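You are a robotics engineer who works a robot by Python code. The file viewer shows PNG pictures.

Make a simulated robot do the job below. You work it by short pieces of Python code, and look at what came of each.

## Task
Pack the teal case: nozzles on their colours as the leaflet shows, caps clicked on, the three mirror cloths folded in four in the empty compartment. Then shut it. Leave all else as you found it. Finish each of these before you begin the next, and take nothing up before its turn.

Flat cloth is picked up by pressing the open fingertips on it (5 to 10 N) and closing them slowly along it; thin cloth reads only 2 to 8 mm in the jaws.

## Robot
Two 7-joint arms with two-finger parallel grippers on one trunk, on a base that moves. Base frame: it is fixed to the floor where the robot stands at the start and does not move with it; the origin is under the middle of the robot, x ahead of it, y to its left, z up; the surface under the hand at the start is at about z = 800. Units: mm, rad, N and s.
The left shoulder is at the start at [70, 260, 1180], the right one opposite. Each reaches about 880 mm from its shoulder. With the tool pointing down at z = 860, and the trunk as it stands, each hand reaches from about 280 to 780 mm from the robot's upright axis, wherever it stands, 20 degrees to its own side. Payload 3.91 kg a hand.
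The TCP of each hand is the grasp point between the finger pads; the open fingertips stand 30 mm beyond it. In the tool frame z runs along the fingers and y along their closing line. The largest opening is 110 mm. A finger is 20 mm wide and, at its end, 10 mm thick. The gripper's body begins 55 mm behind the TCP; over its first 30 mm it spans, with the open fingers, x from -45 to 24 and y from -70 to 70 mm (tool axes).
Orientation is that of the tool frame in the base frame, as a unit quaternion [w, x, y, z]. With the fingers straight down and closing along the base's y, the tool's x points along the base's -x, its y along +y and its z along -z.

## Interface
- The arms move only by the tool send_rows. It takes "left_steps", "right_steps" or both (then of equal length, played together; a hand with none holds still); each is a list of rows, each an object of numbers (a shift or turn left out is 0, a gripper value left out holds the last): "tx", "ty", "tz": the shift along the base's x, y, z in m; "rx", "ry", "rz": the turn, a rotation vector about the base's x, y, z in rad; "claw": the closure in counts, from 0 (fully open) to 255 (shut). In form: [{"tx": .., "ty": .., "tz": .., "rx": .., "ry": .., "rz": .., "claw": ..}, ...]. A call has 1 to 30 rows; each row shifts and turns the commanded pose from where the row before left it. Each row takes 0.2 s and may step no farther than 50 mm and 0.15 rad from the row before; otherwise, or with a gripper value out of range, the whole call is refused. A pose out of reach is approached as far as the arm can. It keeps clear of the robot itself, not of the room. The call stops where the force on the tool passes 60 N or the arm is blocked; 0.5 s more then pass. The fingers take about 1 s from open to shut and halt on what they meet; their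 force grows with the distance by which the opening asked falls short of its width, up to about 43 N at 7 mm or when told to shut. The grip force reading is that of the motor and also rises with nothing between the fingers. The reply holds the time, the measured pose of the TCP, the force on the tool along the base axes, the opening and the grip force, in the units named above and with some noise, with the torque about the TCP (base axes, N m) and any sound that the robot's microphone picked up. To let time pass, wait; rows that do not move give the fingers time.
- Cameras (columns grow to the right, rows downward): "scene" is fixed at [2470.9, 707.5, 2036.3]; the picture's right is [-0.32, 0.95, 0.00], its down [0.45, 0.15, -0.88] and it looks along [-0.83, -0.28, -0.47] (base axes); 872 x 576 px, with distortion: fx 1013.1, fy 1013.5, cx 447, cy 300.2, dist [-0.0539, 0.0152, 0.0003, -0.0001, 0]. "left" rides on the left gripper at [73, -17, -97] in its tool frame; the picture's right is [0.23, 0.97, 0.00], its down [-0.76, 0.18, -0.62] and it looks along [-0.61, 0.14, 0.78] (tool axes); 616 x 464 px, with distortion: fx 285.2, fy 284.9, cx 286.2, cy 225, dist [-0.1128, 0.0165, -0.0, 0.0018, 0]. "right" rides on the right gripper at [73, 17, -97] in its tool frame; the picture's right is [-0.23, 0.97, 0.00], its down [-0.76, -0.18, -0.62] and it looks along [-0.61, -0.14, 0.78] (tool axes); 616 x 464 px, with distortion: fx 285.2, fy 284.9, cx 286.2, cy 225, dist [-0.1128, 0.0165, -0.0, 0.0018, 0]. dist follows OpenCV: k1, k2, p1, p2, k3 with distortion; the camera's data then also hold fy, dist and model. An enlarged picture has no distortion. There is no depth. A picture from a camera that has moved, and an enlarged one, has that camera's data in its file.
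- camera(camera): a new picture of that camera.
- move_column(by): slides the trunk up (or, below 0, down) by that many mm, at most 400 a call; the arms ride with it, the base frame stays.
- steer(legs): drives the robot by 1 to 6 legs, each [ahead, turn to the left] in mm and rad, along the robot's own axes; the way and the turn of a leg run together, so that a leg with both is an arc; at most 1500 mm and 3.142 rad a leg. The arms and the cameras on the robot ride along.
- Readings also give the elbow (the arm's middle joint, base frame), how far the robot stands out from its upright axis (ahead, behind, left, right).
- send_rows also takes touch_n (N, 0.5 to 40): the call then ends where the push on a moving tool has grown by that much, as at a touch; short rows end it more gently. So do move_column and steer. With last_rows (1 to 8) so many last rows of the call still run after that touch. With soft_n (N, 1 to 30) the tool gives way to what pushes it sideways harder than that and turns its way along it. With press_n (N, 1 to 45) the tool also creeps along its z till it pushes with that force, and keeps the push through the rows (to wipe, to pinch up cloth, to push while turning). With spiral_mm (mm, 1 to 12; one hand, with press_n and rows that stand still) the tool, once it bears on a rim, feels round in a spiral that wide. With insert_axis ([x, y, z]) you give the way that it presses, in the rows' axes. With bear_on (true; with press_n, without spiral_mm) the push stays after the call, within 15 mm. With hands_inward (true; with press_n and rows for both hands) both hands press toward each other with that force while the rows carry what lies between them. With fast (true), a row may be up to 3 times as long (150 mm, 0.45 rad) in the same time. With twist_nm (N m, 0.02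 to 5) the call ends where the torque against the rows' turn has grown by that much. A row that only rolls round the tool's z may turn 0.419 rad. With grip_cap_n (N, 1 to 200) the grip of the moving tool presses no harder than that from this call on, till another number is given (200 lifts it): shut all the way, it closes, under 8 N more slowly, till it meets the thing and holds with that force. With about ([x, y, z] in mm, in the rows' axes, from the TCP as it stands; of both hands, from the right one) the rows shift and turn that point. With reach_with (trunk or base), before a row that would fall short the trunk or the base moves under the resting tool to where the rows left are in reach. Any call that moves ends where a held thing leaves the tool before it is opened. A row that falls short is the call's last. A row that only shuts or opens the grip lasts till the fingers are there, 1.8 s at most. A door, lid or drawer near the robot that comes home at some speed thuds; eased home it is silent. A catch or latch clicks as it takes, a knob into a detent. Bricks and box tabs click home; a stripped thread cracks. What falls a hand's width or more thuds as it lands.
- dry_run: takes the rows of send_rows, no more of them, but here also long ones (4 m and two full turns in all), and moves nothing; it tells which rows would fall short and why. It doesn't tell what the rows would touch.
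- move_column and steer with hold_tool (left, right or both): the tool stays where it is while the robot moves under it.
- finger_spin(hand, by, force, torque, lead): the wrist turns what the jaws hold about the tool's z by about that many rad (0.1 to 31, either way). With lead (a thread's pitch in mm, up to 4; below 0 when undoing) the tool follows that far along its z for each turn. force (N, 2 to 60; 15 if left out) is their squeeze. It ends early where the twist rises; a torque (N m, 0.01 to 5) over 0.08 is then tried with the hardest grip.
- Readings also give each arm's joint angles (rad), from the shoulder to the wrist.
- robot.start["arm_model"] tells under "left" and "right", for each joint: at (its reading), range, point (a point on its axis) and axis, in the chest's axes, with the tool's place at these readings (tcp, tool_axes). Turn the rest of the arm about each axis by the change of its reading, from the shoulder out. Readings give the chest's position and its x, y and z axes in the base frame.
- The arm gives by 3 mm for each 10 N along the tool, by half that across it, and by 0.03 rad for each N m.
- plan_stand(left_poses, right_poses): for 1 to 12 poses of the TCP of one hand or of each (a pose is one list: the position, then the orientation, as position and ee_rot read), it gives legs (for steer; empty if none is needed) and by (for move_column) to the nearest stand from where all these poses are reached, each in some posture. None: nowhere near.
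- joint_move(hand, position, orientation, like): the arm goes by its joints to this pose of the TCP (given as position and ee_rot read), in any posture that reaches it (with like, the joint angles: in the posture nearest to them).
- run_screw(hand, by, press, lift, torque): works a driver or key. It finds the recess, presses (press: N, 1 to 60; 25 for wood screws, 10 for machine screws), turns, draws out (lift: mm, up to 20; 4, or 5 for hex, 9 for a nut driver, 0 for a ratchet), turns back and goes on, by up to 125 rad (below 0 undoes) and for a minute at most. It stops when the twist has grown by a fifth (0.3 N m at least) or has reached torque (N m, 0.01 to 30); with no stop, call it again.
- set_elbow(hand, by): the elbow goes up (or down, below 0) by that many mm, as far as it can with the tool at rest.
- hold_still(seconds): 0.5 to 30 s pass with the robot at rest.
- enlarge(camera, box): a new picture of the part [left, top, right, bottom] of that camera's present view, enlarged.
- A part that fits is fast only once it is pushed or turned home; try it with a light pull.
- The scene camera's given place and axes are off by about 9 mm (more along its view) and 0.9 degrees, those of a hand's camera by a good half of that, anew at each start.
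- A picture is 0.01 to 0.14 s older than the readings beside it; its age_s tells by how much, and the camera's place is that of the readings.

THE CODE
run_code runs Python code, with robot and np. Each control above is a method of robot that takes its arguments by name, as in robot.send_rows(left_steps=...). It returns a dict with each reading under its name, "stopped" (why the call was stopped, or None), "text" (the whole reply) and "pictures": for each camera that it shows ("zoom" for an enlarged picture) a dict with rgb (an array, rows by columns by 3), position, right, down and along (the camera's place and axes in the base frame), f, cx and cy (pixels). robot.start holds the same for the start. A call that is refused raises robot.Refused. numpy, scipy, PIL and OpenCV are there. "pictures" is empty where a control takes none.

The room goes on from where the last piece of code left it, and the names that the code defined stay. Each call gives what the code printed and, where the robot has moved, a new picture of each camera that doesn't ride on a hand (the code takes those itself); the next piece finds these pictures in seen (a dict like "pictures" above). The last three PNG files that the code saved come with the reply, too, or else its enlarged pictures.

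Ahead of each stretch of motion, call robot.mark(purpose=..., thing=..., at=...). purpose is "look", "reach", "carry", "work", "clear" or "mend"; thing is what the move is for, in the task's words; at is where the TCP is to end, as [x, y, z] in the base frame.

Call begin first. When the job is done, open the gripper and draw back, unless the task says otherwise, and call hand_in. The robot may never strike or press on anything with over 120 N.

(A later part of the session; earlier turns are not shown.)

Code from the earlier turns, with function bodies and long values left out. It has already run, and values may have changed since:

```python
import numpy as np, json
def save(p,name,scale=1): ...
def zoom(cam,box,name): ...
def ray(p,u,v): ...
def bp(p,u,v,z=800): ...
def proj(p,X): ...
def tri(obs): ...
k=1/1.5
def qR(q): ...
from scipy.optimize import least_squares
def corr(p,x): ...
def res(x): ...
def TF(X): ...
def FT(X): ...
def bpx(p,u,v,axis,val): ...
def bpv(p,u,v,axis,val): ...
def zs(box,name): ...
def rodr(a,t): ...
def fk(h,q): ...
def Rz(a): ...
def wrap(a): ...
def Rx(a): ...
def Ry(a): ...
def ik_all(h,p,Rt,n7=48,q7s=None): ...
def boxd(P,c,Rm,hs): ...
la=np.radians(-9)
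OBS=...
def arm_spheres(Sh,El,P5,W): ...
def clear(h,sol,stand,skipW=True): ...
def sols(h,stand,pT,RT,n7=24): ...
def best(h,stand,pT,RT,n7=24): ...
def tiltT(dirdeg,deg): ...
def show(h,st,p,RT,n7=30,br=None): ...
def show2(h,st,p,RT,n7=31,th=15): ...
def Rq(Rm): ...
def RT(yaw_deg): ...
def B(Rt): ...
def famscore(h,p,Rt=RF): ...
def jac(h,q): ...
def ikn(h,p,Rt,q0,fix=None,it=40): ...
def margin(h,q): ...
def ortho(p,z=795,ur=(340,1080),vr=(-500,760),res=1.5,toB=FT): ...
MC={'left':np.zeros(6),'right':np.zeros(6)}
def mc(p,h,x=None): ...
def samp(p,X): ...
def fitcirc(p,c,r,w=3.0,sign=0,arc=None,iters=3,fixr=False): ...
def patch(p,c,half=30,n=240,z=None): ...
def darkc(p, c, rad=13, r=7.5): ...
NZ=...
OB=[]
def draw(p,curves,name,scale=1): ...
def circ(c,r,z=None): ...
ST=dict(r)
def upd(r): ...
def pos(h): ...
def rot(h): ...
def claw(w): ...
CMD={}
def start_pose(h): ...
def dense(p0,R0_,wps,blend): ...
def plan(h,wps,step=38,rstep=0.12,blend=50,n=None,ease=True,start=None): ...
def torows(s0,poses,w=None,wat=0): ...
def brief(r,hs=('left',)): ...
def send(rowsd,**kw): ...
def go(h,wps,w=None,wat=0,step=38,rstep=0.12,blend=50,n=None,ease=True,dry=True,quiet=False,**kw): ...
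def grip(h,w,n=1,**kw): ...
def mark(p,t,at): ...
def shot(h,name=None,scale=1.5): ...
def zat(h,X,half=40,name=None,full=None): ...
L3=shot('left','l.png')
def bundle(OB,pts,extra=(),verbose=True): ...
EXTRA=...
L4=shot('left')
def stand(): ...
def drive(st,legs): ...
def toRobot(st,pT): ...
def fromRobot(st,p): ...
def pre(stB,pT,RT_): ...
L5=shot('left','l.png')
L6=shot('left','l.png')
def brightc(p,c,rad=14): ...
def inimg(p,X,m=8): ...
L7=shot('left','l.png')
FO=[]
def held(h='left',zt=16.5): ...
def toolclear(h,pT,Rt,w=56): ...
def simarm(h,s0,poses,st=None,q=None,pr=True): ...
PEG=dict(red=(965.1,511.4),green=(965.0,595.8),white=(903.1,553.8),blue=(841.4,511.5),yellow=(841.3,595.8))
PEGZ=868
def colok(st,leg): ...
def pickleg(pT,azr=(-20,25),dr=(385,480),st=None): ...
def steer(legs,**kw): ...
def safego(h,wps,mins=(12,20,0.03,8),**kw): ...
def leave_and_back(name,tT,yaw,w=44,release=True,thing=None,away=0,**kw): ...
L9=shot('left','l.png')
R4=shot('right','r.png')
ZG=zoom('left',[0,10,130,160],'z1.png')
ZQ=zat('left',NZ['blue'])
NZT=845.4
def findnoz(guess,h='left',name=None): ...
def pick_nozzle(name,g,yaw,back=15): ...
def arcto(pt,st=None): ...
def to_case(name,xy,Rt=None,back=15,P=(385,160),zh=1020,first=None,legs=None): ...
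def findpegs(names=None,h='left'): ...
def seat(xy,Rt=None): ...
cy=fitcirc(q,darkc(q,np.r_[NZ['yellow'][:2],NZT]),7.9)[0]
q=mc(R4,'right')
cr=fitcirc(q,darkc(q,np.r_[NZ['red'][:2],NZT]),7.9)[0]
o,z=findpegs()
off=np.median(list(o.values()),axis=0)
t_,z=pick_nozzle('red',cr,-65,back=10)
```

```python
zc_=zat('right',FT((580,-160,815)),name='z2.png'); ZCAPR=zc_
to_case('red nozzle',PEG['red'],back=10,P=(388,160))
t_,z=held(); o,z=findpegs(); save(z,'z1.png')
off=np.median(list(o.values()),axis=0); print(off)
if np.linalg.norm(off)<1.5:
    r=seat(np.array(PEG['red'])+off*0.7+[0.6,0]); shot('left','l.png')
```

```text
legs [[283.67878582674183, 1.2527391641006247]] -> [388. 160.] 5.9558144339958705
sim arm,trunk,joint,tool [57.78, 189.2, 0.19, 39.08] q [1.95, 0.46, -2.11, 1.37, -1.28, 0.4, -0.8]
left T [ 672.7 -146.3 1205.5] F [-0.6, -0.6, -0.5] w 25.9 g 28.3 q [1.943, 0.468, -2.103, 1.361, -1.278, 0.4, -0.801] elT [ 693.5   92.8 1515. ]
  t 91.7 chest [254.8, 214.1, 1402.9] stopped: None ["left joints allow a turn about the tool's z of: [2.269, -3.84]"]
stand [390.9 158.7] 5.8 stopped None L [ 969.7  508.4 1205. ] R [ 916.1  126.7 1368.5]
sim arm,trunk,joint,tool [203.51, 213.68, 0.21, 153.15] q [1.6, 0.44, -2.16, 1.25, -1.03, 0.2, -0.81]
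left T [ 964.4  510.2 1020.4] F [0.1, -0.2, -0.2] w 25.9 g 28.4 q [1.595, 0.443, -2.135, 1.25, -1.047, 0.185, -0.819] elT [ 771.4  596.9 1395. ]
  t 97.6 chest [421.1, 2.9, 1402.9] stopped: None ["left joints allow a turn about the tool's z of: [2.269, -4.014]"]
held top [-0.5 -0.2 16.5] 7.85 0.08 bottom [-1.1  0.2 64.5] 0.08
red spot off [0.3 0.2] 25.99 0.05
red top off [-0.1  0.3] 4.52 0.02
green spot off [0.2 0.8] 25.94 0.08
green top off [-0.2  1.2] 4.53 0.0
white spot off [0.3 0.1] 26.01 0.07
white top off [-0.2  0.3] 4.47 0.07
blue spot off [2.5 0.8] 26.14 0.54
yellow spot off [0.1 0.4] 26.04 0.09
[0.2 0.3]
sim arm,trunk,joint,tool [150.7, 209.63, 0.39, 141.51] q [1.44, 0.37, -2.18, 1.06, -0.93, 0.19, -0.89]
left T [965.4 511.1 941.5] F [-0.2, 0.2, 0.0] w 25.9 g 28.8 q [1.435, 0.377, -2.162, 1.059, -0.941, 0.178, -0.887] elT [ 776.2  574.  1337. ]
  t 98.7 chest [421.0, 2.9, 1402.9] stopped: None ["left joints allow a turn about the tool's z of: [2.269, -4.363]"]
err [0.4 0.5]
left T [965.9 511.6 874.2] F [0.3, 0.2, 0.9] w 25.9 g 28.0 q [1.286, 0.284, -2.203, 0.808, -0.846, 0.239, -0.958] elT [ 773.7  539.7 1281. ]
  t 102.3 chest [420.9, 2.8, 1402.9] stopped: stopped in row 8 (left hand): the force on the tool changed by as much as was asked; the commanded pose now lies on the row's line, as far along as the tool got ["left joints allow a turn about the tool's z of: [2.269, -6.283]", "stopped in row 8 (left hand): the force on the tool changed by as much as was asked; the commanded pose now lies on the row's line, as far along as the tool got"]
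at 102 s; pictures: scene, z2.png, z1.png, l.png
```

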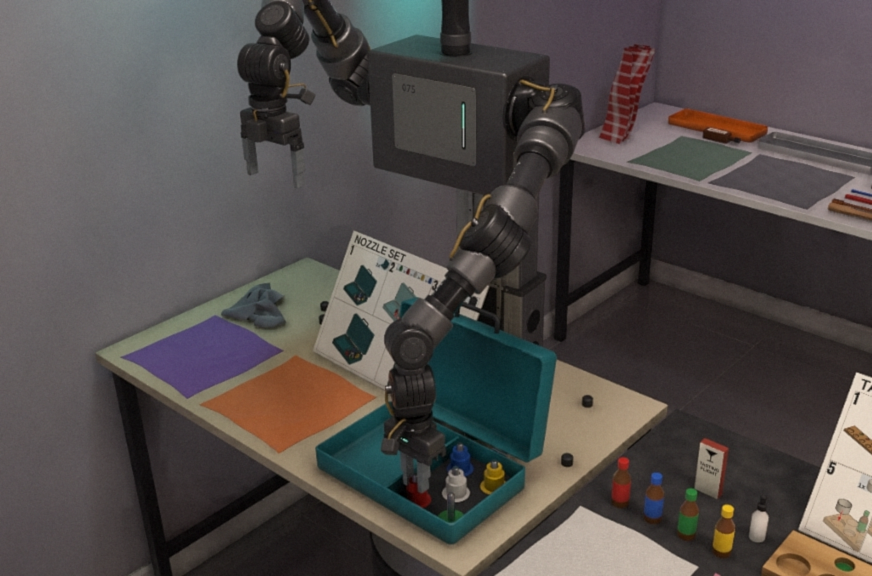

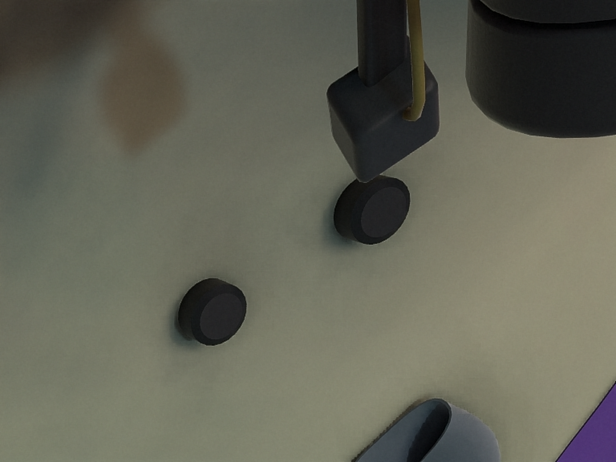

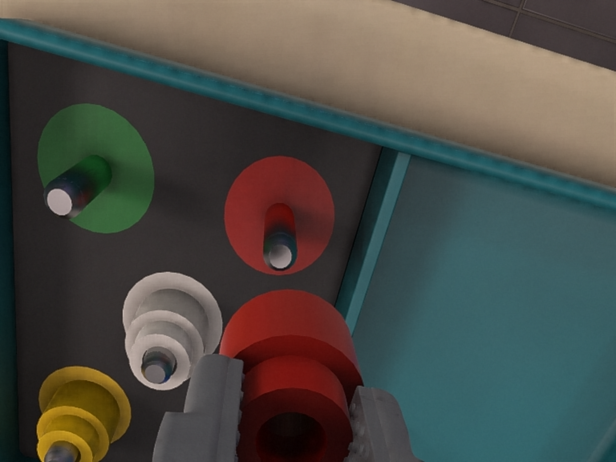

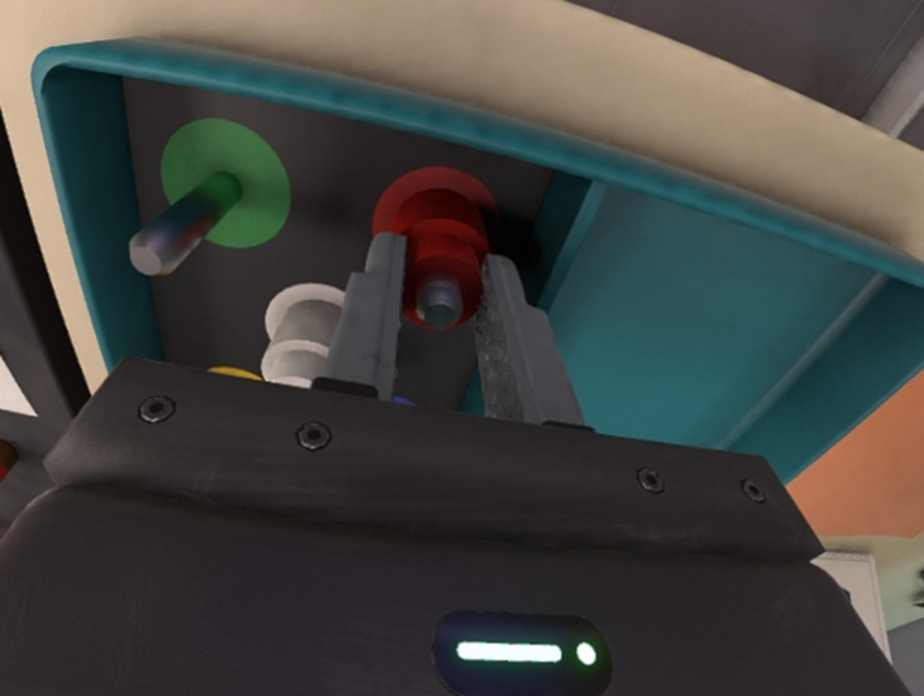

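```python
OBS['lid']=(np.array([799,465,858.])+Ry(la)@np.array([-22,0,108]),Ry(la),np.array([22,177,108.]))
OBS['handle']=(np.array([799,465,858.])+Ry(la)@np.array([-18,0,236]),Ry(la),np.array([7,60,22.]))
def RTT(yaw,tilt,dr=None): return tiltT(yaw if dr is None else dr,tilt)@RT(yaw)
RG=RTT(168,30); gT=TF(NZ['green']); print(gT,RG[:,2])
tipG=np.array([gT[0],gT[1],836.]); tcpG=tipG-30*RG[:,2]; preG=tcpG-70*RG[:,2]; print(tcpG,preG)
for a in (-170,-220,-270):
    legG=[a,0.0]; sB=drive(stand(),[legG]); print(a,sB)
    hov=np.array([640,490,1185.]); p1,R1_=pre(sB,hov,RTT(120,0)); here=TF(pos('left'))
    s0,poses=plan('left',[(FT(here+[0,0,70]),None),(FT((here[0]-30,here[1],1130)),B(RT(70))),(p1,R1_)],blend=[30,70]); q=simarm('left',s0,poses); print(TF(p1))
    s0,poses=plan('left',[(FT((630,480,1040)),B(RTT(168,15))),(FT(preG),B(RG)),(FT(tcpG),None)],start=(FT(hov),B(RTT(120,0)))); q=simarm('left',s0,poses,sB,q)
    s0,poses=plan('left',[(FT(preG),B(RG)),(FT((620,480,1040)),B(RTT(168,25))),(FT((650,560,1215)),B(RTT(150,20)))],start=(FT(tcpG),B(RG))); q=simarm('left',s0,poses,sB,q)
    RP=RTT(135,30); tipP=np.array([*PEG['green'],848.]); tcpP=tipP-30*RP[:,2]
    s0,poses=plan('left',[(FT(tcpP+[0,0,150]),B(RP)),(FT(tcpP),None)],start=(FT((650-a,560-a*0.1,1215)),B(RTT(150,20)))); q=simarm('left',s0,poses,stand(),q)
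```

```text
[726.  445.1 845.4] [ 0.5 -0.1 -0.9]
[711.3 448.2 862. ] [677.1 455.5 922.6]
-170 [ 221.2  140.4    0.1 1402.9]
sim arm,trunk,joint,tool [113.45, 198.77, 0.14, 51.94] q [1.96, 0.79, -1.98, 2.12, -1.32, 0.17, 1.72]
[ 809.1  507.2 1185. ]
sim arm,trunk,joint,tool [59.84, 223.58, 0.16, 16.53] q [1.09, 0.7, -2.02, 1.62, -0.25, -0.61, 1.84]
sim arm,trunk,joint,tool [68.27, 228.98, 0.22, 21.11] q [1.98, 1.17, -1.87, 2.16, -1.23, 0.05, 1.94]
sim arm,trunk,joint,tool [41.69, 229.35, 0.29, 56.52] q [1.14, 0.72, -1.99, 0.99, -0.33, 0.32, 1.15]
-220 [ 171.4  135.3    0.1 1402.9]
sim arm,trunk,joint,tool [113.45, 198.77, 0.14, 86.24] q [1.93, 0.72, -1.98, 1.9, -1.33, 0.2, 1.57]
[ 858.9  512.2 1185. ]
sim arm,trunk,joint,tool [62.5, 217.64, 0.16, 16.53] q [1.12, 0.63, -2.0, 1.45, -0.31, -0.48, 1.86]
sim arm,trunk,joint,tool [71.21, 223.54, 0.27, 21.11] q [1.94, 1.08, -1.86, 1.96, -1.2, 0.08, 1.85]
sim arm,trunk,joint,tool [41.72, 229.24, 0.32, 56.52] q [1.13, 0.72, -1.97, 0.98, -0.34, 0.32, 1.14]
-270 [ 121.7  130.3    0.1 1402.9]
sim arm,trunk,joint,tool [113.45, 198.77, 0.14, 127.36] q [1.92, 0.63, -2.02, 1.67, -1.31, 0.26, 1.43]
[ 908.6  517.3 1185. ]
sim arm,trunk,joint,tool [65.78, 209.52, 0.18, 16.53] q [1.14, 0.54, -1.99, 1.25, -0.34, -0.34, 1.86]
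sim arm,trunk,joint,tool [68.82, 216.27, 0.31, 21.11] q [1.91, 0.97, -1.88, 1.75, -1.16, 0.13, 1.76]
sim arm,trunk,joint,tool [41.74, 229.3, 0.36, 56.52] q [1.14, 0.72, -1.98, 0.99, -0.34, 0.32, 1.14]
at 102 s; pictures: none, as the robot has not moved
```

```python
legG=[-200,0.0]; sB=drive(stand(),[legG]); hov=np.array([640,490,1185.]); p1,R1_=pre(sB,hov,RTT(120,0)); here=TF(pos('left'))
mark('clear','red nozzle',pos('left')); grip('left',38)
mark('reach','green nozzle',FT(tcpG))
safego('left',[(FT(here+[0,0,70]),None),(FT((here[0]-30,here[1],1130)),B(RT(70))),(p1,R1_)],blend=[30,70],step=45,rstep=0.14,w=48,wat=1)
steer([legG])
L11=shot('left','l0.png')
safego('left',[(FT((630,480,1040)),B(RTT(168,15))),(FT(preG),B(RG))],step=38)
L12=shot('left','l.png'); zg=zat('left',NZ['green'],half=60,name='z1.png')
```

```text
left T [965.1 510.9 873.8] F [0.1, 0.0, 0.2] w 37.8 g 0.0 q [1.286, 0.284, -2.201, 0.815, -0.846, 0.236, -0.956] elT [ 773.3  540.6 1281. ]
  t 102.8 chest [421.0, 2.9, 1402.9] stopped: None ["left joints allow a turn about the tool's z of: [2.269, -6.283]"]
sim arm,trunk,joint,tool [113.22, 198.82, 0.14, 70.66] q [1.94, 0.75, -1.98, 1.99, -1.33, 0.19, 1.63]
left T [ 839.7  510.  1185.2] F [0.2, 0.0, -0.1] w 47.9 g 0.1 q [1.995, 0.73, -2.061, 1.998, -1.264, 0.197, 1.642] elT [ 688.2  682.2 1514. ]
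  t 107.0 chest [421.1, 3.0, 1403.8] stopped: None ["left joints allow a turn about the tool's z of: [4.712, -1.396]"]
stand [187.8 137.2] 5.8 stopped None L [ 637.3  489.9 1185.8] R [ 713.   105.6 1368.9]
sim arm,trunk,joint,tool [88.48, 236.47, 0.22, 25.52] q [1.25, 0.76, -2.08, 1.79, -0.37, -0.64, 1.96]
left T [677.4 455.8 922.5] F [0.3, -0.6, -0.4] w 47.9 g 0.0 q [1.258, 0.761, -2.093, 1.791, -0.365, -0.634, 1.967] elT [ 479.4  671.7 1299. ]
  t 112.3 chest [225.8, 58.3, 1403.9] stopped: None ["left joints allow a turn about the tool's z of: [5.061, -1.222]"]
at 112 s; pictures: scene, l0.png, l.png, z1.png
```

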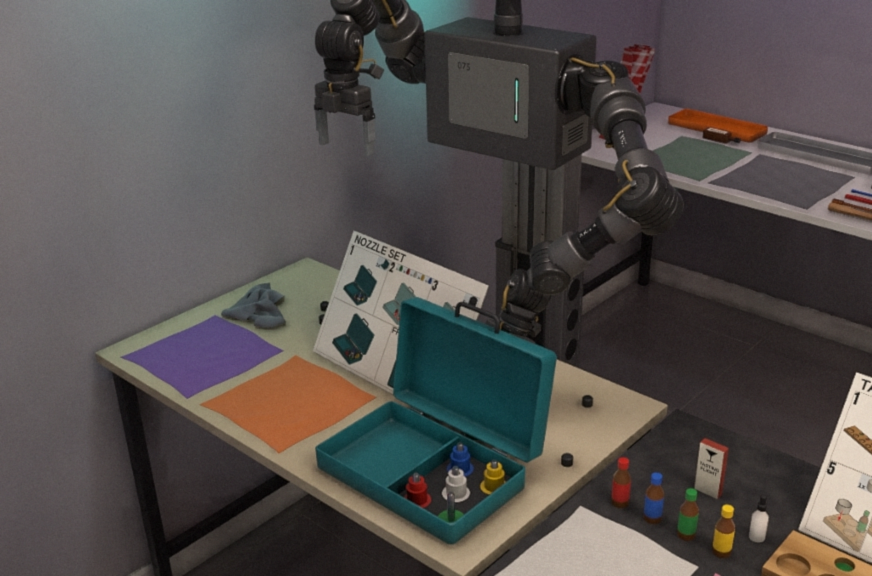

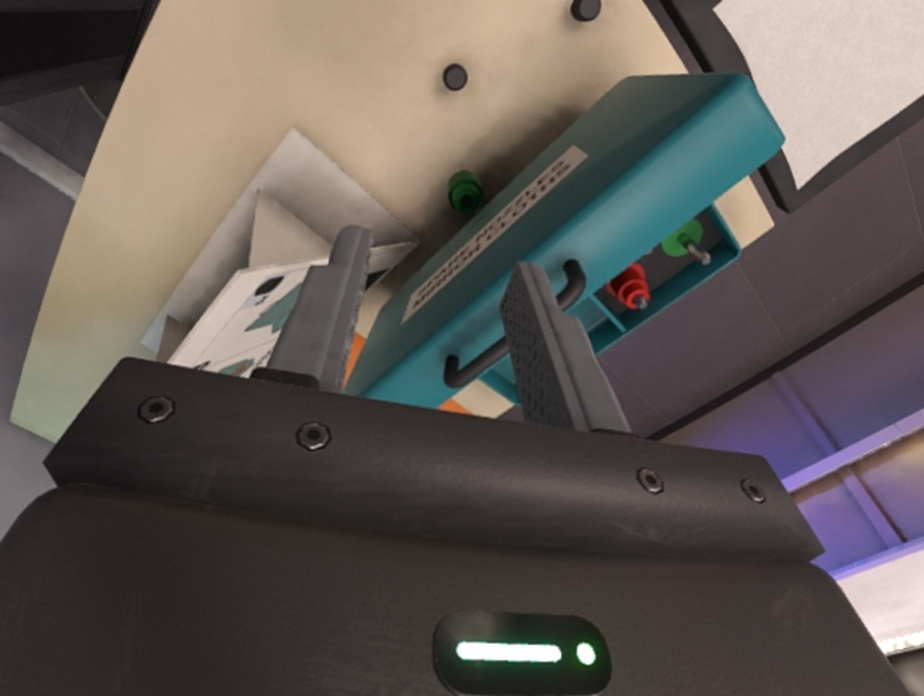

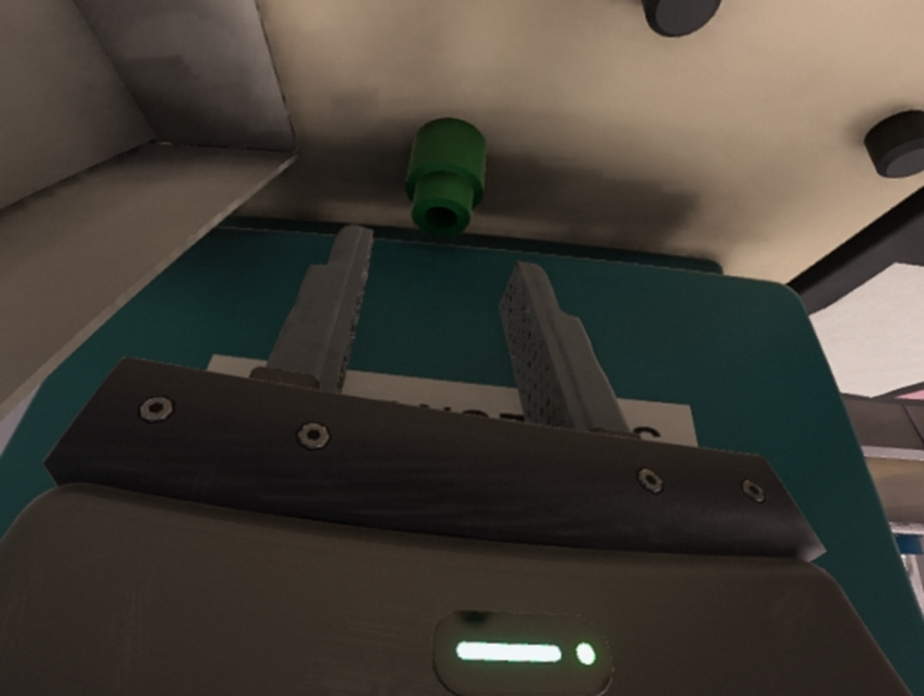

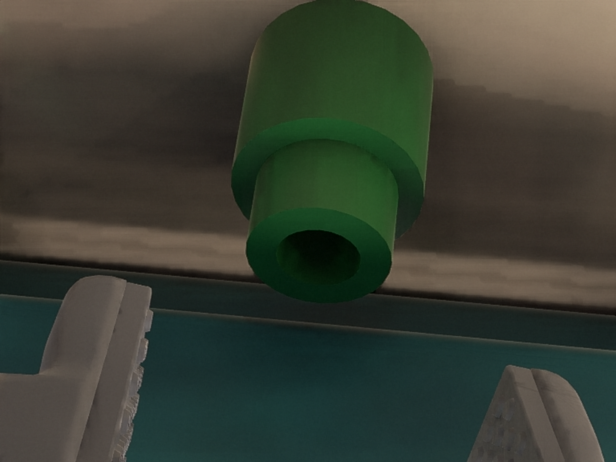

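```python
q=mc(zg,'left'); c,r_,e=fitcirc(q,NZ['green'],7.9); c2,r2,e2=fitcirc(q,c,13.7,w=2); print(TF(c),r_,e,TF(c2),r2,e2)
X,ee=tri([(q,*proj(q,c)[0]),(mc(ZG,'left'),*proj(mc(ZG,'left'),NZ['green'])[0])]); print(TF(X),ee)
q=mc(L11,'left'); c3=fitcirc(q,NZ['green'],7.9)[0]; print(TF(c3))
print('label',[TF(tri([(mc(L12,'left'),a*k,b*k),(mc(L11,'left'),c_*k,d*k)])[0]) for a,b,c_,d in ((213,355,414,292),(692,406,573,146))])
gT=(TF(c)+TF(X))/2
tipG=np.array([gT[0],gT[1],836.]); tcpG=tipG-30*RG[:,2]
go('left',[(FT(tcpG-25*RG[:,2]),B(RG))],step=25,w=42)
r=go('left',[(FT(tcpG),B(RG))],step=10,touch_n=4,ease=False)
shot('left','l.png')
```

```text
[725.5 445.2 845.4] 9.019086719861376 0.4494256490844164 [723.9 446.7 845.4] 13.86572759464792 0.5210568737418999
[726.  445.2 845.1] [0.1, 0.1]
[726.6 442.9 845.4]
label [array([731.4, 361.7, 923.7]), array([732.6, 556.6, 923.5])]
left T [699.4 450.8 883.5] F [-0.1, 0.0, -0.3] w 41.8 g 0.2 q [1.18, 0.682, -2.075, 1.613, -0.304, -0.564, 1.916] elT [ 489.9  647.8 1272. ]
  t 113.3 chest [225.3, 58.5, 1403.9] stopped: None ["left joints allow a turn about the tool's z of: [5.061, -3.316]"]
left T [711.5 448.4 861.3] F [0.1, -0.3, 0.0] w 41.8 g 0.1 q [1.152, 0.63, -2.091, 1.511, -0.267, -0.518, 1.908] elT [ 497.1  632.4 1258. ]
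  t 114.7 chest [226.0, 58.1, 1402.7] stopped: None ["left joints allow a turn about the tool's z of: [5.061, -3.316]"]
at 115 s; pictures: scene, l.png
```

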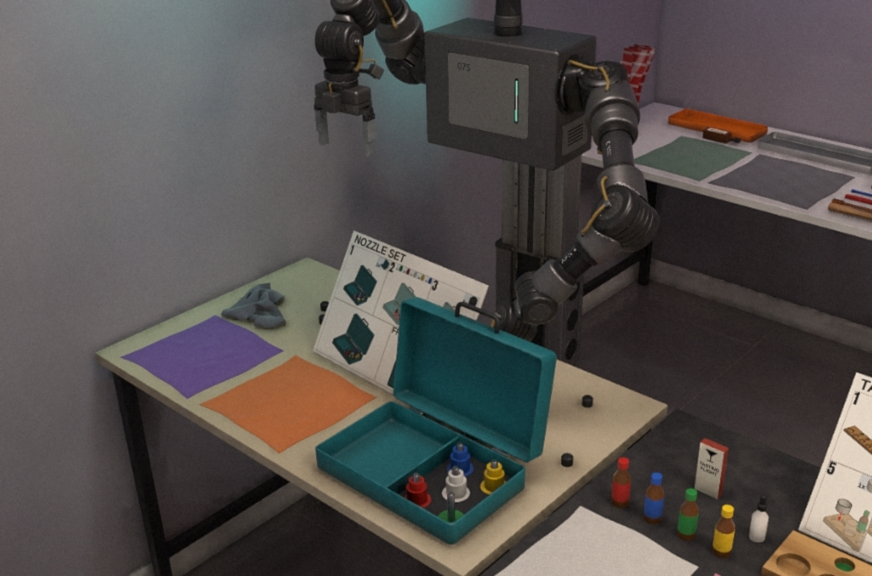

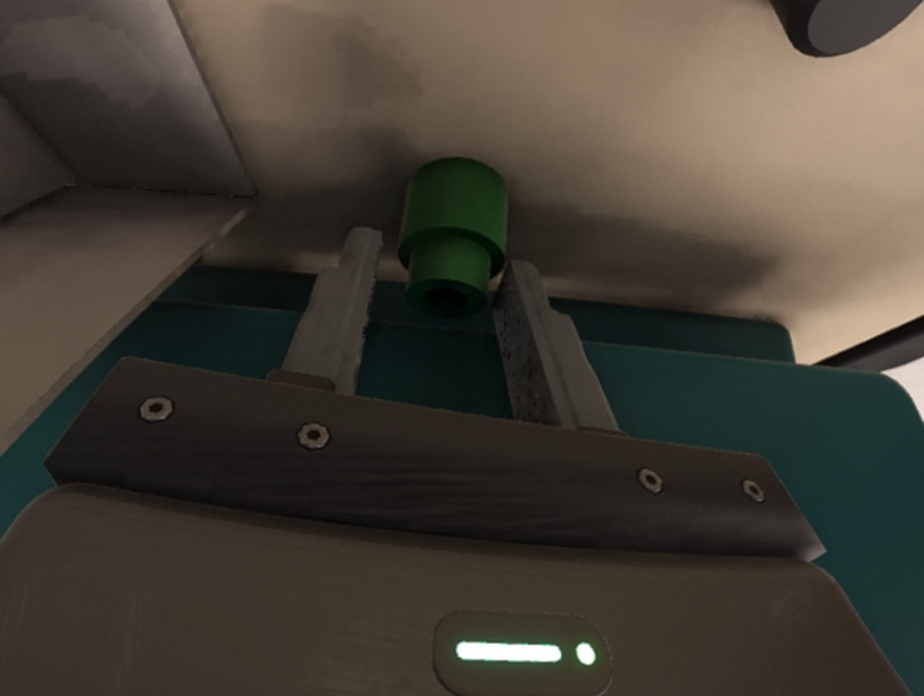

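```python
z=zoom('left',[230,95,390,215],'z1.png'); q=mc(z,'left'); g=FT(gT)
z['rgb']=np.clip(z['rgb'].astype(float)*2.2,0,255).astype(np.uint8); q['rgb']=z['rgb']
P,Rm=pos('left'),rot('left'); w=ST['left_grip_width']/2
cur=[np.array([P+Rm@np.array(a) for a in ([10,s*w,0],[10,s*w,30],[-10,s*w,30],[-10,s*w,0])]) for s in (-1,1)]
draw(q,cur+[circ(g,7.9,NZT),circ(g,13.7,NZT),circ(g,18.3,NZT-16),circ(g,18.3,NZT-48)],'z1.png',1.5)
```

```text
at 115 s; pictures: z1.png
```

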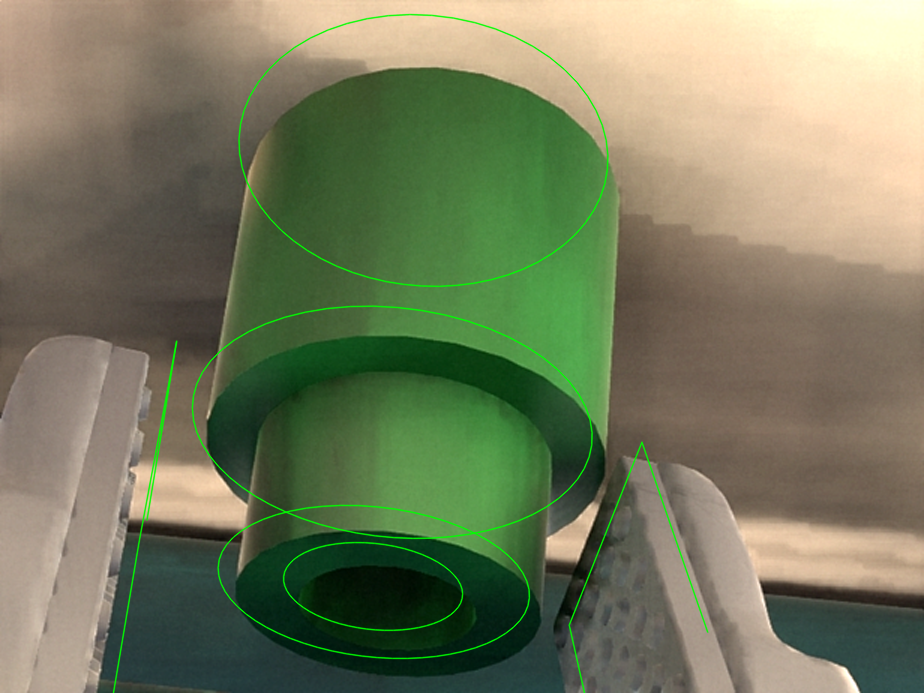

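```python
for p in (L3,L4,L5,L6,L7,L9,L11,L12):
    P,Rm=p['tcp']; print(Rm.T@(p['position']-P),np.round(Rm.T@p['along'],4).tolist(),np.round(Rm.T@p['right'],4).tolist())
P,Rm=pos('left'),rot('left')
for i in range(3):
    rr=robot.camera(camera='left'); p=rr['pictures']['left']; print(Rm.T@(p['position']-P),np.round(Rm.T@p['along'],4).tolist(),np.round(Rm.T@p['right'],4).tolist(), list(rr.keys()))
print(Rm.T@(z['position']-P),np.round(Rm.T@z['along'],4).tolist(), z['f'],z['cx'],z['cy'])
```

```text
[ 73.7 -16.5 -97.3] [-0.6064, 0.1431, 0.7822] [0.2258, 0.9742, -0.0031]
[ 73.7 -16.2 -97.4] [-0.6057, 0.1419, 0.7829] [0.2256, 0.9742, -0.002]
[ 73.6 -16.1 -97.3] [-0.6072, 0.1422, 0.7818] [0.227, 0.9739, -0.0009]
[ 74.  -16.2 -97.2] [-0.6077, 0.1416, 0.7815] [0.2257, 0.9742, -0.0008]
[ 73.8 -16.4 -97.3] [-0.6058, 0.143, 0.7826] [0.2265, 0.974, -0.0025]
[ 74.  -17.5 -97.3] [-0.6053, 0.1419, 0.7832] [0.2262, 0.9741, -0.0017]
[ 71.8 -16.4 -97.2] [-0.6089, 0.1402, 0.7808] [0.2264, 0.974, 0.0016]
[ 72.1 -17.3 -96.7] [-0.6085, 0.1386, 0.7813] [0.2267, 0.974, 0.0038]
[ 72.1 -17.5 -96.8] [-0.6078, 0.1396, 0.7818] [0.226, 0.9742, 0.002] ['stopped', 'text', 'taken', 'pictures']
[ 72.1 -17.5 -96.8] [-0.6078, 0.1396, 0.7818] [0.226, 0.9742, 0.002] ['stopped', 'text', 'taken', 'pictures']
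[ 72.1 -17.5 -96.8] [-0.6078, 0.1396, 0.7818] [0.226, 0.9742, 0.002] ['stopped', 'text', 'taken', 'pictures']
[ 72.1 -17.5 -96.8] [-0.6078, 0.1396, 0.7818] 1051.9 216.3 498.7
at 115 s; pictures: none, as the robot has not moved
```

```python
def Rcam(p):
    U,_,Vt=np.linalg.svd(np.array([p['right'],p['down'],p['along']]).T); return U@Vt
TC={'left':(L3['tcp'][1].T@(L3['position']-L3['tcp'][0]),L3['tcp'][1].T@Rcam(L3))}
def toolof(p,h='left'):
    Rm=Rcam(p)@TC[h][1].T; return np.array(p['position'])-Rm@TC[h][0],Rm
P,Rm=toolof(z); print(TF(P),TF(pos('left')))
# fit nozzle from hand-picked outline points (1.5x overlay picture)
pts={'top':[(237,588),(539,618),(375,531),(400,676),(280,548),(480,553)],'sh':[(208,435),(606,462),(390,337),(280,355),(520,372)],'bot':[(420,68),(300,112),(550,102)]}
def f(x):
    r=[]
    for key,zz,rad in (('top',x[2],13.7),('sh',x[2]-x[3],18.3),('bot',x[2]-x[4],18.3)):
        cv_=proj(q,np.c_[x[0]+rad*np.cos(np.linspace(0,6.3,900)),x[1]+rad*np.sin(np.linspace(0,6.3,900)),np.full(900,zz)])*1.5
        r+=[np.min(np.linalg.norm(cv_-np.array(a),axis=1)) for a in pts[key]]
    return np.r_[r,(x[2]-845.6)*5]
s=least_squares(f,np.r_[g[:2]+[2,1],846,16,45],diff_step=1e-4,x_scale=1); print(TF(s.x[:3]),s.x[3:],f(s.x))
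cN=np.r_[s.x[:2],837]; print('in tool',Rm.T@(cN-P))
```

```text
[712.9 446.6 861.8] [711.5 448.4 861.3]
[729.1 446.8 845.7] [15.7 45.4] [0.2 3.2 0.5 0.8 2.7 0.7 2.6 3.  2.3 2.1 3.7 1.6 5.2 1.9 0.5]
in tool [-1.3  3.7 29.4]
at 115 s; pictures: none, as the robot has not moved
```

```python
tgt=CMD['left'][0]+rot('left')@np.array([-1.0,3.5,0.5])
go('left',[(tgt,B(RG))],n=1,quiet=True)
grip('left',0,grip_cap_n=35)
def fitnoz_tool(z,pts,x0=(0,0,20,30,0)):
    pass
z=zoom('left',[230,95,390,215],'z1.png'); z['rgb']=np.clip(z['rgb'].astype(float)*2.2,0,255).astype(np.uint8); q=mc(z,'left'); ZG2=z
g=np.r_[s.x[:2],NZT]
draw(q,[circ(g,7.9,NZT),circ(g,13.7,NZT),circ(g,18.3,NZT-15.7),circ(g,18.3,NZT-45.4)],'z1.png',1.5)
P,Rm=toolof(z); print(Rm.T@(g-P),Rm.T@[0,0,1])
```

```text
left T [713.8 451.7 861.7] F [0.0, -0.3, 0.5] w 26.6 g 34.0 q [1.154, 0.634, -2.089, 1.501, -0.265, -0.503, 1.897] elT [ 496.7  633.3 1259. ]
  t 116.2 chest [225.7, 58.2, 1402.8] stopped: None ["left joints allow a turn about the tool's z of: [5.061, -3.316]"]
[-3.9 -0.1 21.7] [-0.5 -0.  -0.9]
at 116 s; pictures: scene, z1.png
```

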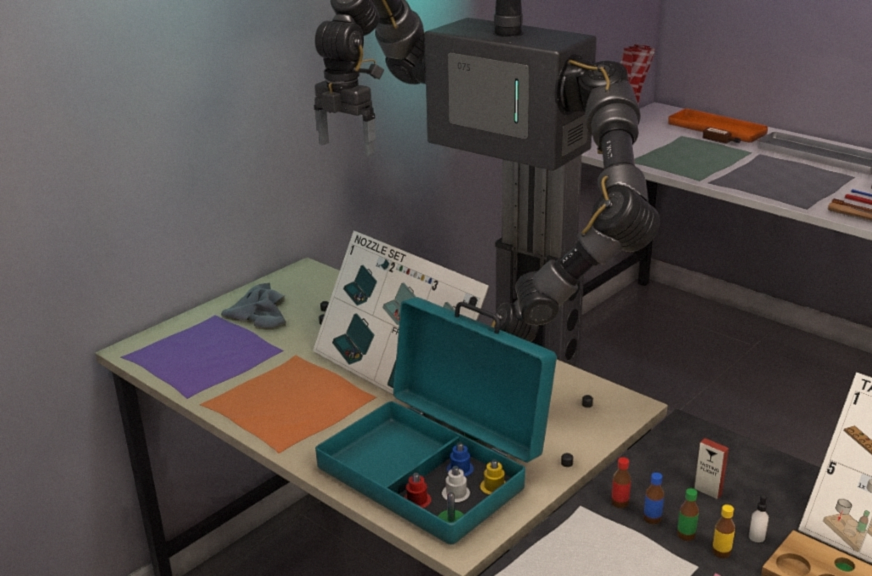

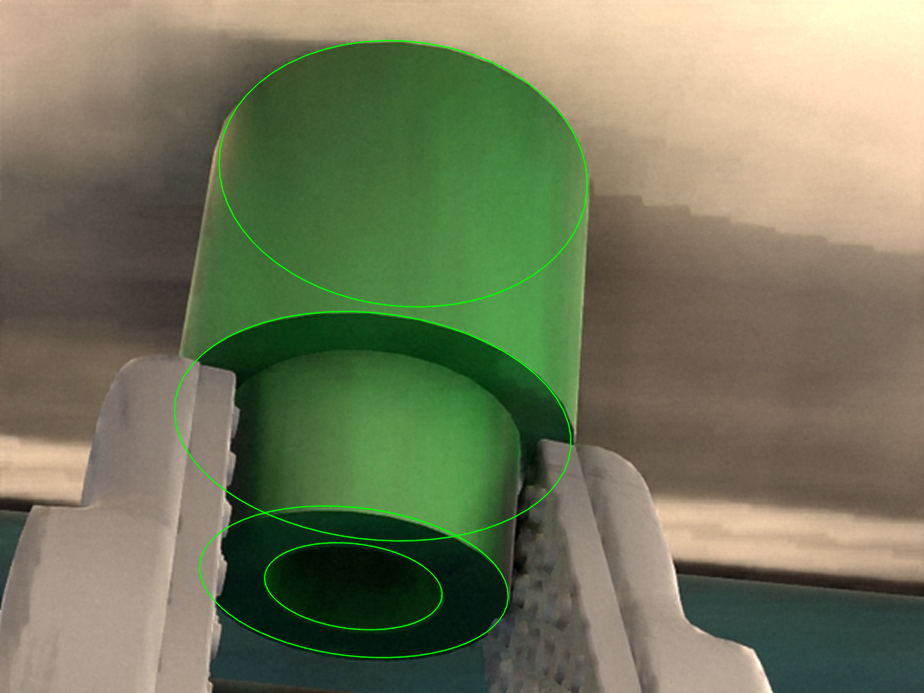

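```python
NG_top=Rm.T@(g-P); NG_up=Rm.T@np.array([0,0,1.]); NG_bot=NG_top-45.4*NG_up; print(NG_bot,NG_up.tolist())
RP=RTT(140,30); legF=[205,0.0]; sB=drive(stand(),[legF])
hov=np.array([900,600,1200.]); p1,R1_=pre(sB,hov,RTT(140,22)); here=TF(pos('left'))
wps=[(FT(here-70*RG[:,2]),B(RG)),(FT((635,490,1040)),B(RTT(160,27))),(FT((650,540,1160)),B(RTT(148,24))),(p1,R1_)]
s0,poses=plan('left',wps); q=simarm('left',s0,poses)
botH=np.array([*PEG['green'],930.]); tcpH=botH-RP@NG_bot
s0,poses=plan('left',[(FT(tcpH),B(RP)),(FT(tcpH-[0,0,118]),None)],start=(FT(hov),B(RTT(140,22)))); simarm('left',s0,poses,sB,q)
mark('carry','green nozzle',FT(tcpH-[0,0,118]))
go('left',wps,step=40)
steer([legF])
safego('left',[(FT(tcpH),B(RP))])
L13=shot('left','l.png')
z=zoom('left',[230,95,390,215],'z1.png'); q=mc(z,'left'); P,Rm=toolof(z)
def circ3(c,n,r):
    a=np.cross(n,[0,1,0.]); a/=np.linalg.norm(a); b=np.cross(n,a); th=np.linspace(0,2*np.pi,60)[:,None]; return c+r*(np.cos(th)*a+np.sin(th)*b)
up=Rm@NG_up; tp=P+Rm@NG_top; print('up',up.tolist())
draw(q,[circ3(tp,up,7.9),circ3(tp,up,13.7),circ3(tp-15.7*up,up,18.3),circ3(tp-45.4*up,up,18.3)],'z1.png',1.5)
```

```text
[18.7  0.2 61. ] [-0.49910031733746785, -0.007005431433429234, -0.866515895505714]
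sim arm,trunk,joint,tool [67.52, 225.81, 0.39, 20.88] q [1.97, 1.04, -2.02, 1.79, -1.04, 0.19, 1.56]
sim arm,trunk,joint,tool [33.78, 232.09, 0.47, 46.61] q [1.17, 0.74, -2.06, 1.06, -0.26, 0.25, 1.29]
left T [ 696.9  579.3 1200.6] F [-0.1, 0.0, -0.3] w 26.3 g 34.0 q [1.958, 1.045, -2.011, 1.787, -1.038, 0.188, 1.553] elT [ 401.5  735.4 1474. ]
  t 119.1 chest [225.7, 58.3, 1405.1] stopped: None ["left joints allow a turn about the tool's z of: [4.538, -1.396]"]
stand [401.9 158.7] 5.4 stopped None L [ 913.3  597.  1198.7] R [ 926.8  123.  1367.3]
sim arm,trunk,joint,tool [108.09, 256.99, 0.47, 63.55] q [1.43, 0.94, -2.06, 1.44, -0.46, 0.13, 1.33]
left T [951.7 604.6 992.7] F [0.3, 0.0, -0.3] w 26.3 g 33.1 q [1.417, 0.941, -2.026, 1.44, -0.476, 0.115, 1.321] elT [ 655.9  734.  1354. ]
  t 123.2 chest [429.2, 0.3, 1405.4] stopped: None ["left joints allow a turn about the tool's z of: [4.538, -1.92]"]
up [-0.007655200033089044, -0.0003654346272016012, 0.9999706317537452]
at 123 s; pictures: scene, l.png, z1.png
```

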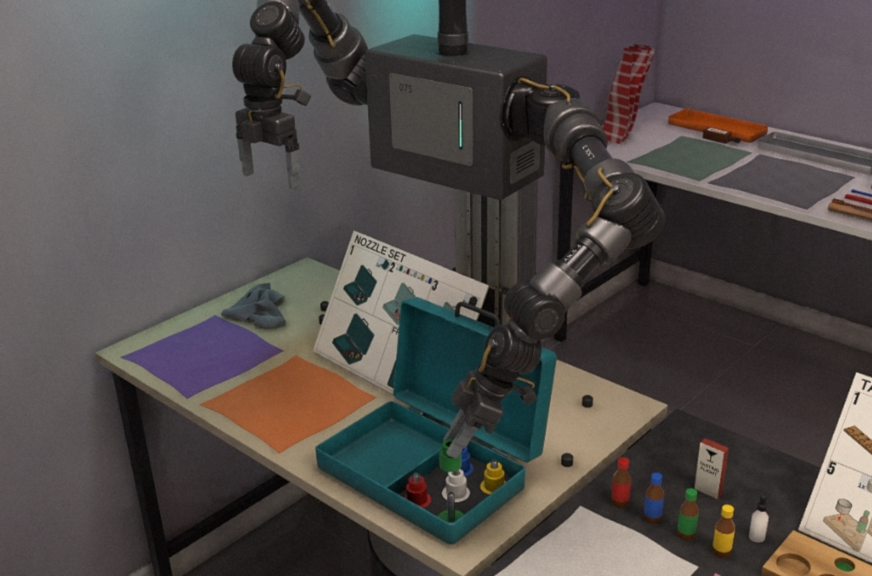

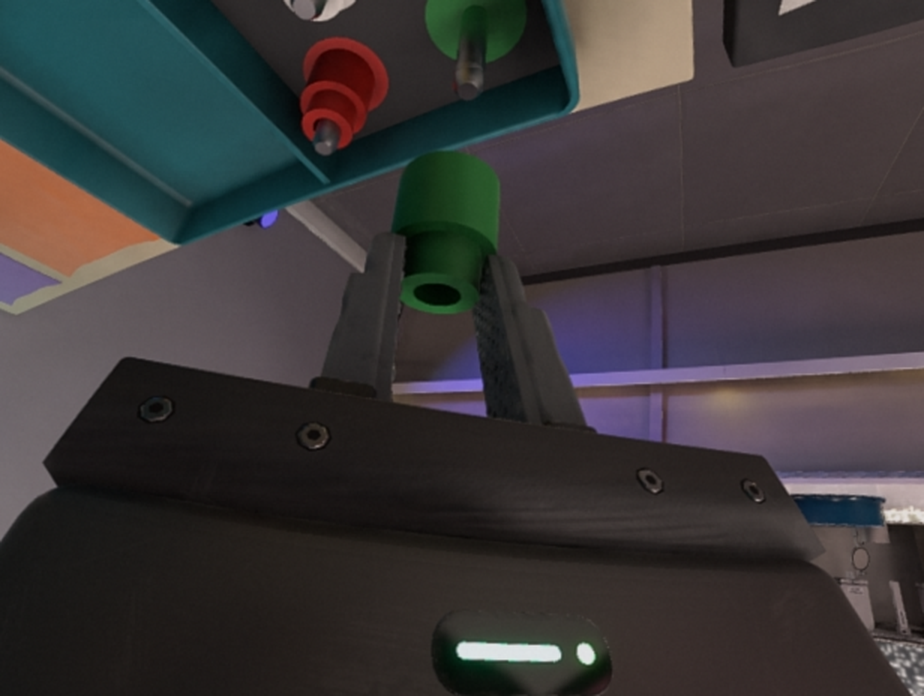

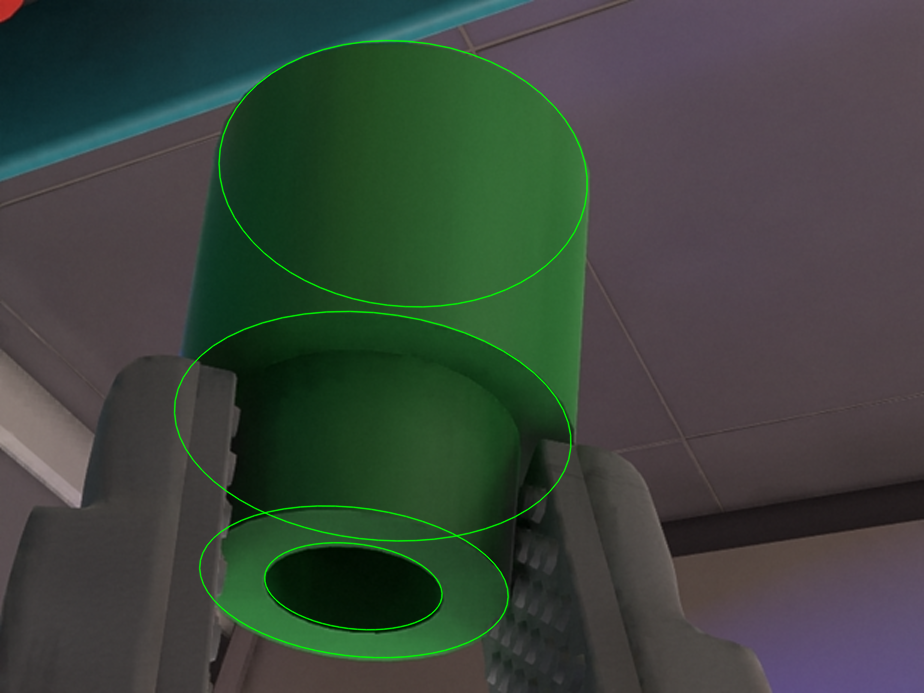

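```python
def pegview(n,name):
    z=zat('left',FT((*PEG[n],850)),half=55); q=mc(z,'left')
    c,r_,e=fitcirc(q,FT((*PEG[n],PEGZ)),4.55,w=2.5,fixr=True); c2,r2,e2=fitcirc(q,FT((*PEG[n],809)),26,w=4,fixr=True)
    print('top',TF(c),e,'spot',TF(c2),e2); draw(q,[circ(c,4.55),circ(c2,26),circ(c,7,PEGZ-6),circ(c,7,809)],name,1.5); return c,c2,z
c,c2,z=pegview('green','z1.png'); P,Rm=toolof(z); print('bottom',TF(P+Rm@NG_bot))
```

```text
top [963.6 596.4 868. ] 0.5414894035891087 spot [969.6 593.7 809. ] 0.09821101677393074
bottom [963.9 593.4 931.1]
at 123 s; pictures: z1.png
```

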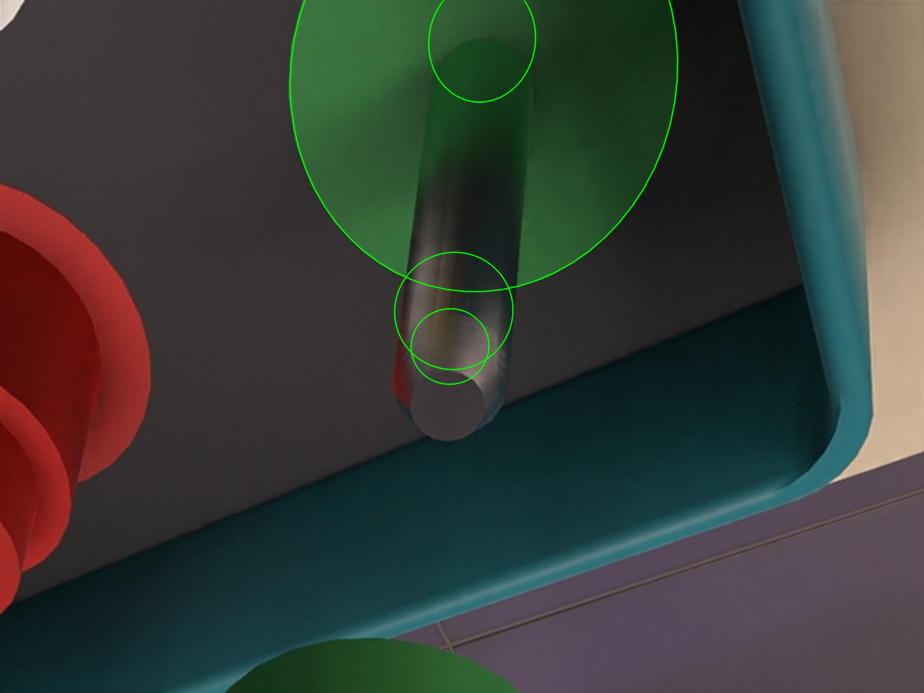

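```python
q=mc(z,'left'); c=bp(q,447/1.5,405/1.5,PEGZ); c,r_,e=fitcirc(q,c,4.4,w=1.8); print(TF(c),r_,e)
FO+= [('greenT',z,'left',proj(q,c)[0]),('greenS',z,'left',proj(q,c2)[0])]
zr=zat('left',FT((*PEG['red'],860)),half=40); qr=mc(zr,'left'); cc=bp(mc(L13,'left'),326*k,147*k,PEGZ); cc,r_,e=fitcirc(qr,cc,4.4,w=1.8); print(TF(cc),r_,e)
FO.append(('redT',zr,'left',proj(qr,cc)[0]))
OB+=[('green',ZG,'left',proj(mc(ZG,'left'),NZ['green'])[0]),('green',ZG2,'left',proj(mc(ZG2,'left'),g)[0]),('blue',ZQ,'left',proj(mc(ZQ,'left'),fitcirc(mc(ZQ,'left'),NZ['blue']+[1,-1,0],7.9)[0])[0])]
def bundle2():
    nn=list(NZ); pn=list(PEG)
    def unpack(x):
        m={'left':x[:6],'right':x[6:12]}; zn,zt,zs_=x[12:15]; P={}
        for i,n in enumerate(nn): P[n]=np.r_[x[15+2*i:17+2*i],zn]
        for i,n in enumerate(pn): P[n+'T']=np.r_[x[25+2*i:27+2*i],zt]; P[n+'S']=np.r_[x[25+2*i:27+2*i],zs_]
        return m,P
    def f(x):
        m,P=unpack(x); r=[]
        for n,p,h,uv in OB+FO:
            q=mc(p,h,m[h]); o,d=ray(q,*uv); D=P[n]-o; dist=D@d; e=D-dist*d; sg=0.6+dist*(0.0008 if p['f']>400 else 0.0018)
            r+=[e@q['right']/sg,e@q['down']/sg]
        for X,p,h,uv,sg in EXTRA:
            q=mc(p,h,m[h]); o,d=ray(q,*uv); D=X-o; e=D-(D@d)*d; r+=[e@q['right']/sg,e@q['down']/sg]
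        for h in m: r+=list(m[h][:3]/0.007)+list(m[h][3:]/4.0)
        return np.array(r)
    x0=np.r_[MC['left'],MC['right'],845,870,810,np.concatenate([NZ[n][:2] for n in nn]),np.concatenate([FT((*PEG[n],0))[:2] for n in pn])]
    s=least_squares(f,x0,x_scale=np.r_[[.003]*3,[1]*3,[.003]*3,[1]*26],loss='soft_l1'); m,P=unpack(s.x)
    for h in m: print(h,np.round(m[h][:3]*57.3,2).tolist(),m[h][3:])
    print({n:TF(X) for n,X in P.items()}); print(f(s.x)); return m,P
m_,P_=bundle2()
```

```text
[970.4 593.3 868. ] 4.585646627067501 0.0920379311725994
[970.7 507.1 868. ] 4.5865010082332 0.045342698910036866
left [0.26, 0.39, -0.05] [-5.   3.4  0.3]
right [-0.36, 0.01, 0.32] [ 0.2  0.8 -3.3]
{'white': array([478.8, 459.5, 845.8]), 'blue': array([475.2, 196.1, 845.8]), 'yellow': array([443.3,  58.9, 845.8]), 'red': array([460.4, -50.4, 845.8]), 'green': array([728.5, 447.2, 845.8]), 'redT': array([966.3, 512. , 873.2]), 'redS': array([966.3, 512. , 813. ]), 'greenT': array([966.1, 596.2, 873.2]), 'greenS': array([966.1, 596.2, 813. ]), 'whiteT': array([904.2, 553.9, 873.2]), 'whiteS': array([904.2, 553.9, 813. ]), 'blueT': array([841.7, 511.6, 873.2]), 'blueS': array([841.7, 511.6, 813. ]), 'yellowT': array([841.9, 596.1, 873.2]), 'yellowS': array([841.9, 596.1, 813. ])}
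[ 0.2  0.3  0.2  0.4  0.3  0.4  0.6 -0.3  0.6 -0.1 -0.   0.   0.1  0.2  0.3  0.4 -0.  -0.4 -0.1  0.1 -0.   0.1 -0.2 -0.2 -0.1  0.2 -0.2 -0.1  0.2  0.1 -0.
  0.2  0.4 -0.3  0.4 -0.7  0.   0.  -0.3 -0.3 -0.7  0.1 -0.2 -0.3 -0.   0.8  0.2 -0.5  0.5 -0.9  0.2  0.3 -0.3  0.1 -0.6  0.2 -0.3  0.1 -0.3  0.1 -0.1  0.2
 -0.1  0.3 -0.   0.   0.5 -0.6  0.7 -0.8 -0.2 -0.   0.   0.1 -0.6  0.6 -0.5  0.6 -0.1  0.1  0.1 -0.1  0.3 -0.4  0.5 -0.6 -0.8  1.2  1.3  0.6  0.7 -0.2  0.2
 -0.2  0.4 -0.6  0.1 -0.4 -2.  -0.6 -2.9  0.5  0.4  0.3  0.7  1.  -0.1 -1.2  0.8  0.1 -0.9  0.   0.8  0.1  0.2 -0.8]
at 123 s; pictures: 211_zoom.png
```

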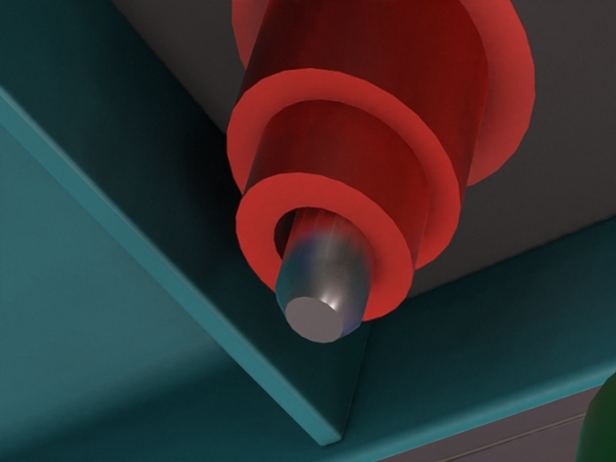

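```python
MC.update(m_); PEG={n:tuple(TF(P_[n+'T'])[:2]) for n in PEG}; PEGZ=873.2; NZT=845.8; TZ=800.4; FLZ=813
q=mc(ZG2,'left'); P,Rm=toolof(ZG2); gg=bp(q,353/1.5,587/1.5,NZT); print(TF(gg)); NG_top=Rm.T@(gg-P); NG_bot=NG_top-45.4*NG_up; print(NG_top,NG_bot)
q=mc(z,'left'); pg=bp(q,447/1.5,405/1.5,PEGZ); print('peg here',TF(pg)); P,Rm=toolof(z); bot=P+Rm@NG_bot; print('bot',TF(bot))
aim=(pg+FT((*PEG['green'],PEGZ)))/2
tgt=start_pose('left')[0]+aim+[0,0,6]-bot
go('left',[(tgt,B(RP))],step=20)
z=zoom('left',[230,40,390,160],'z1.png'); q=mc(z,'left'); P,Rm=toolof(z); bot=P+Rm@NG_bot; print('bot',TF(bot))
draw(q,[circ(bot,18.3),circ(bot,7.9),circ(aim,4.5),circ(aim,7,FLZ),circ(aim,7,PEGZ-8)],'z1.png',1.5)
zsn=zs([400,455,505,525],'z2.png')
```

```text
[728.8 447.4 845.8]
[-3.7  0.4 21.1] [18.9  0.7 60.4]
peg here [966.  596.  873.2]
bot [963.8 594.1 931.5]
left T [953.8 606.7 940.8] F [0.2, -0.4, -0.1] w 26.3 g 34.0 q [1.314, 0.871, -2.058, 1.302, -0.367, 0.164, 1.293] elT [ 669.7  718.  1323. ]
  t 124.4 chest [429.1, 0.3, 1404.2] stopped: None ["left joints allow a turn about the tool's z of: [4.538, -2.793]"]
bot [965.8 596.2 879.6]
at 124 s; pictures: scene, z1.png, z2.png
```

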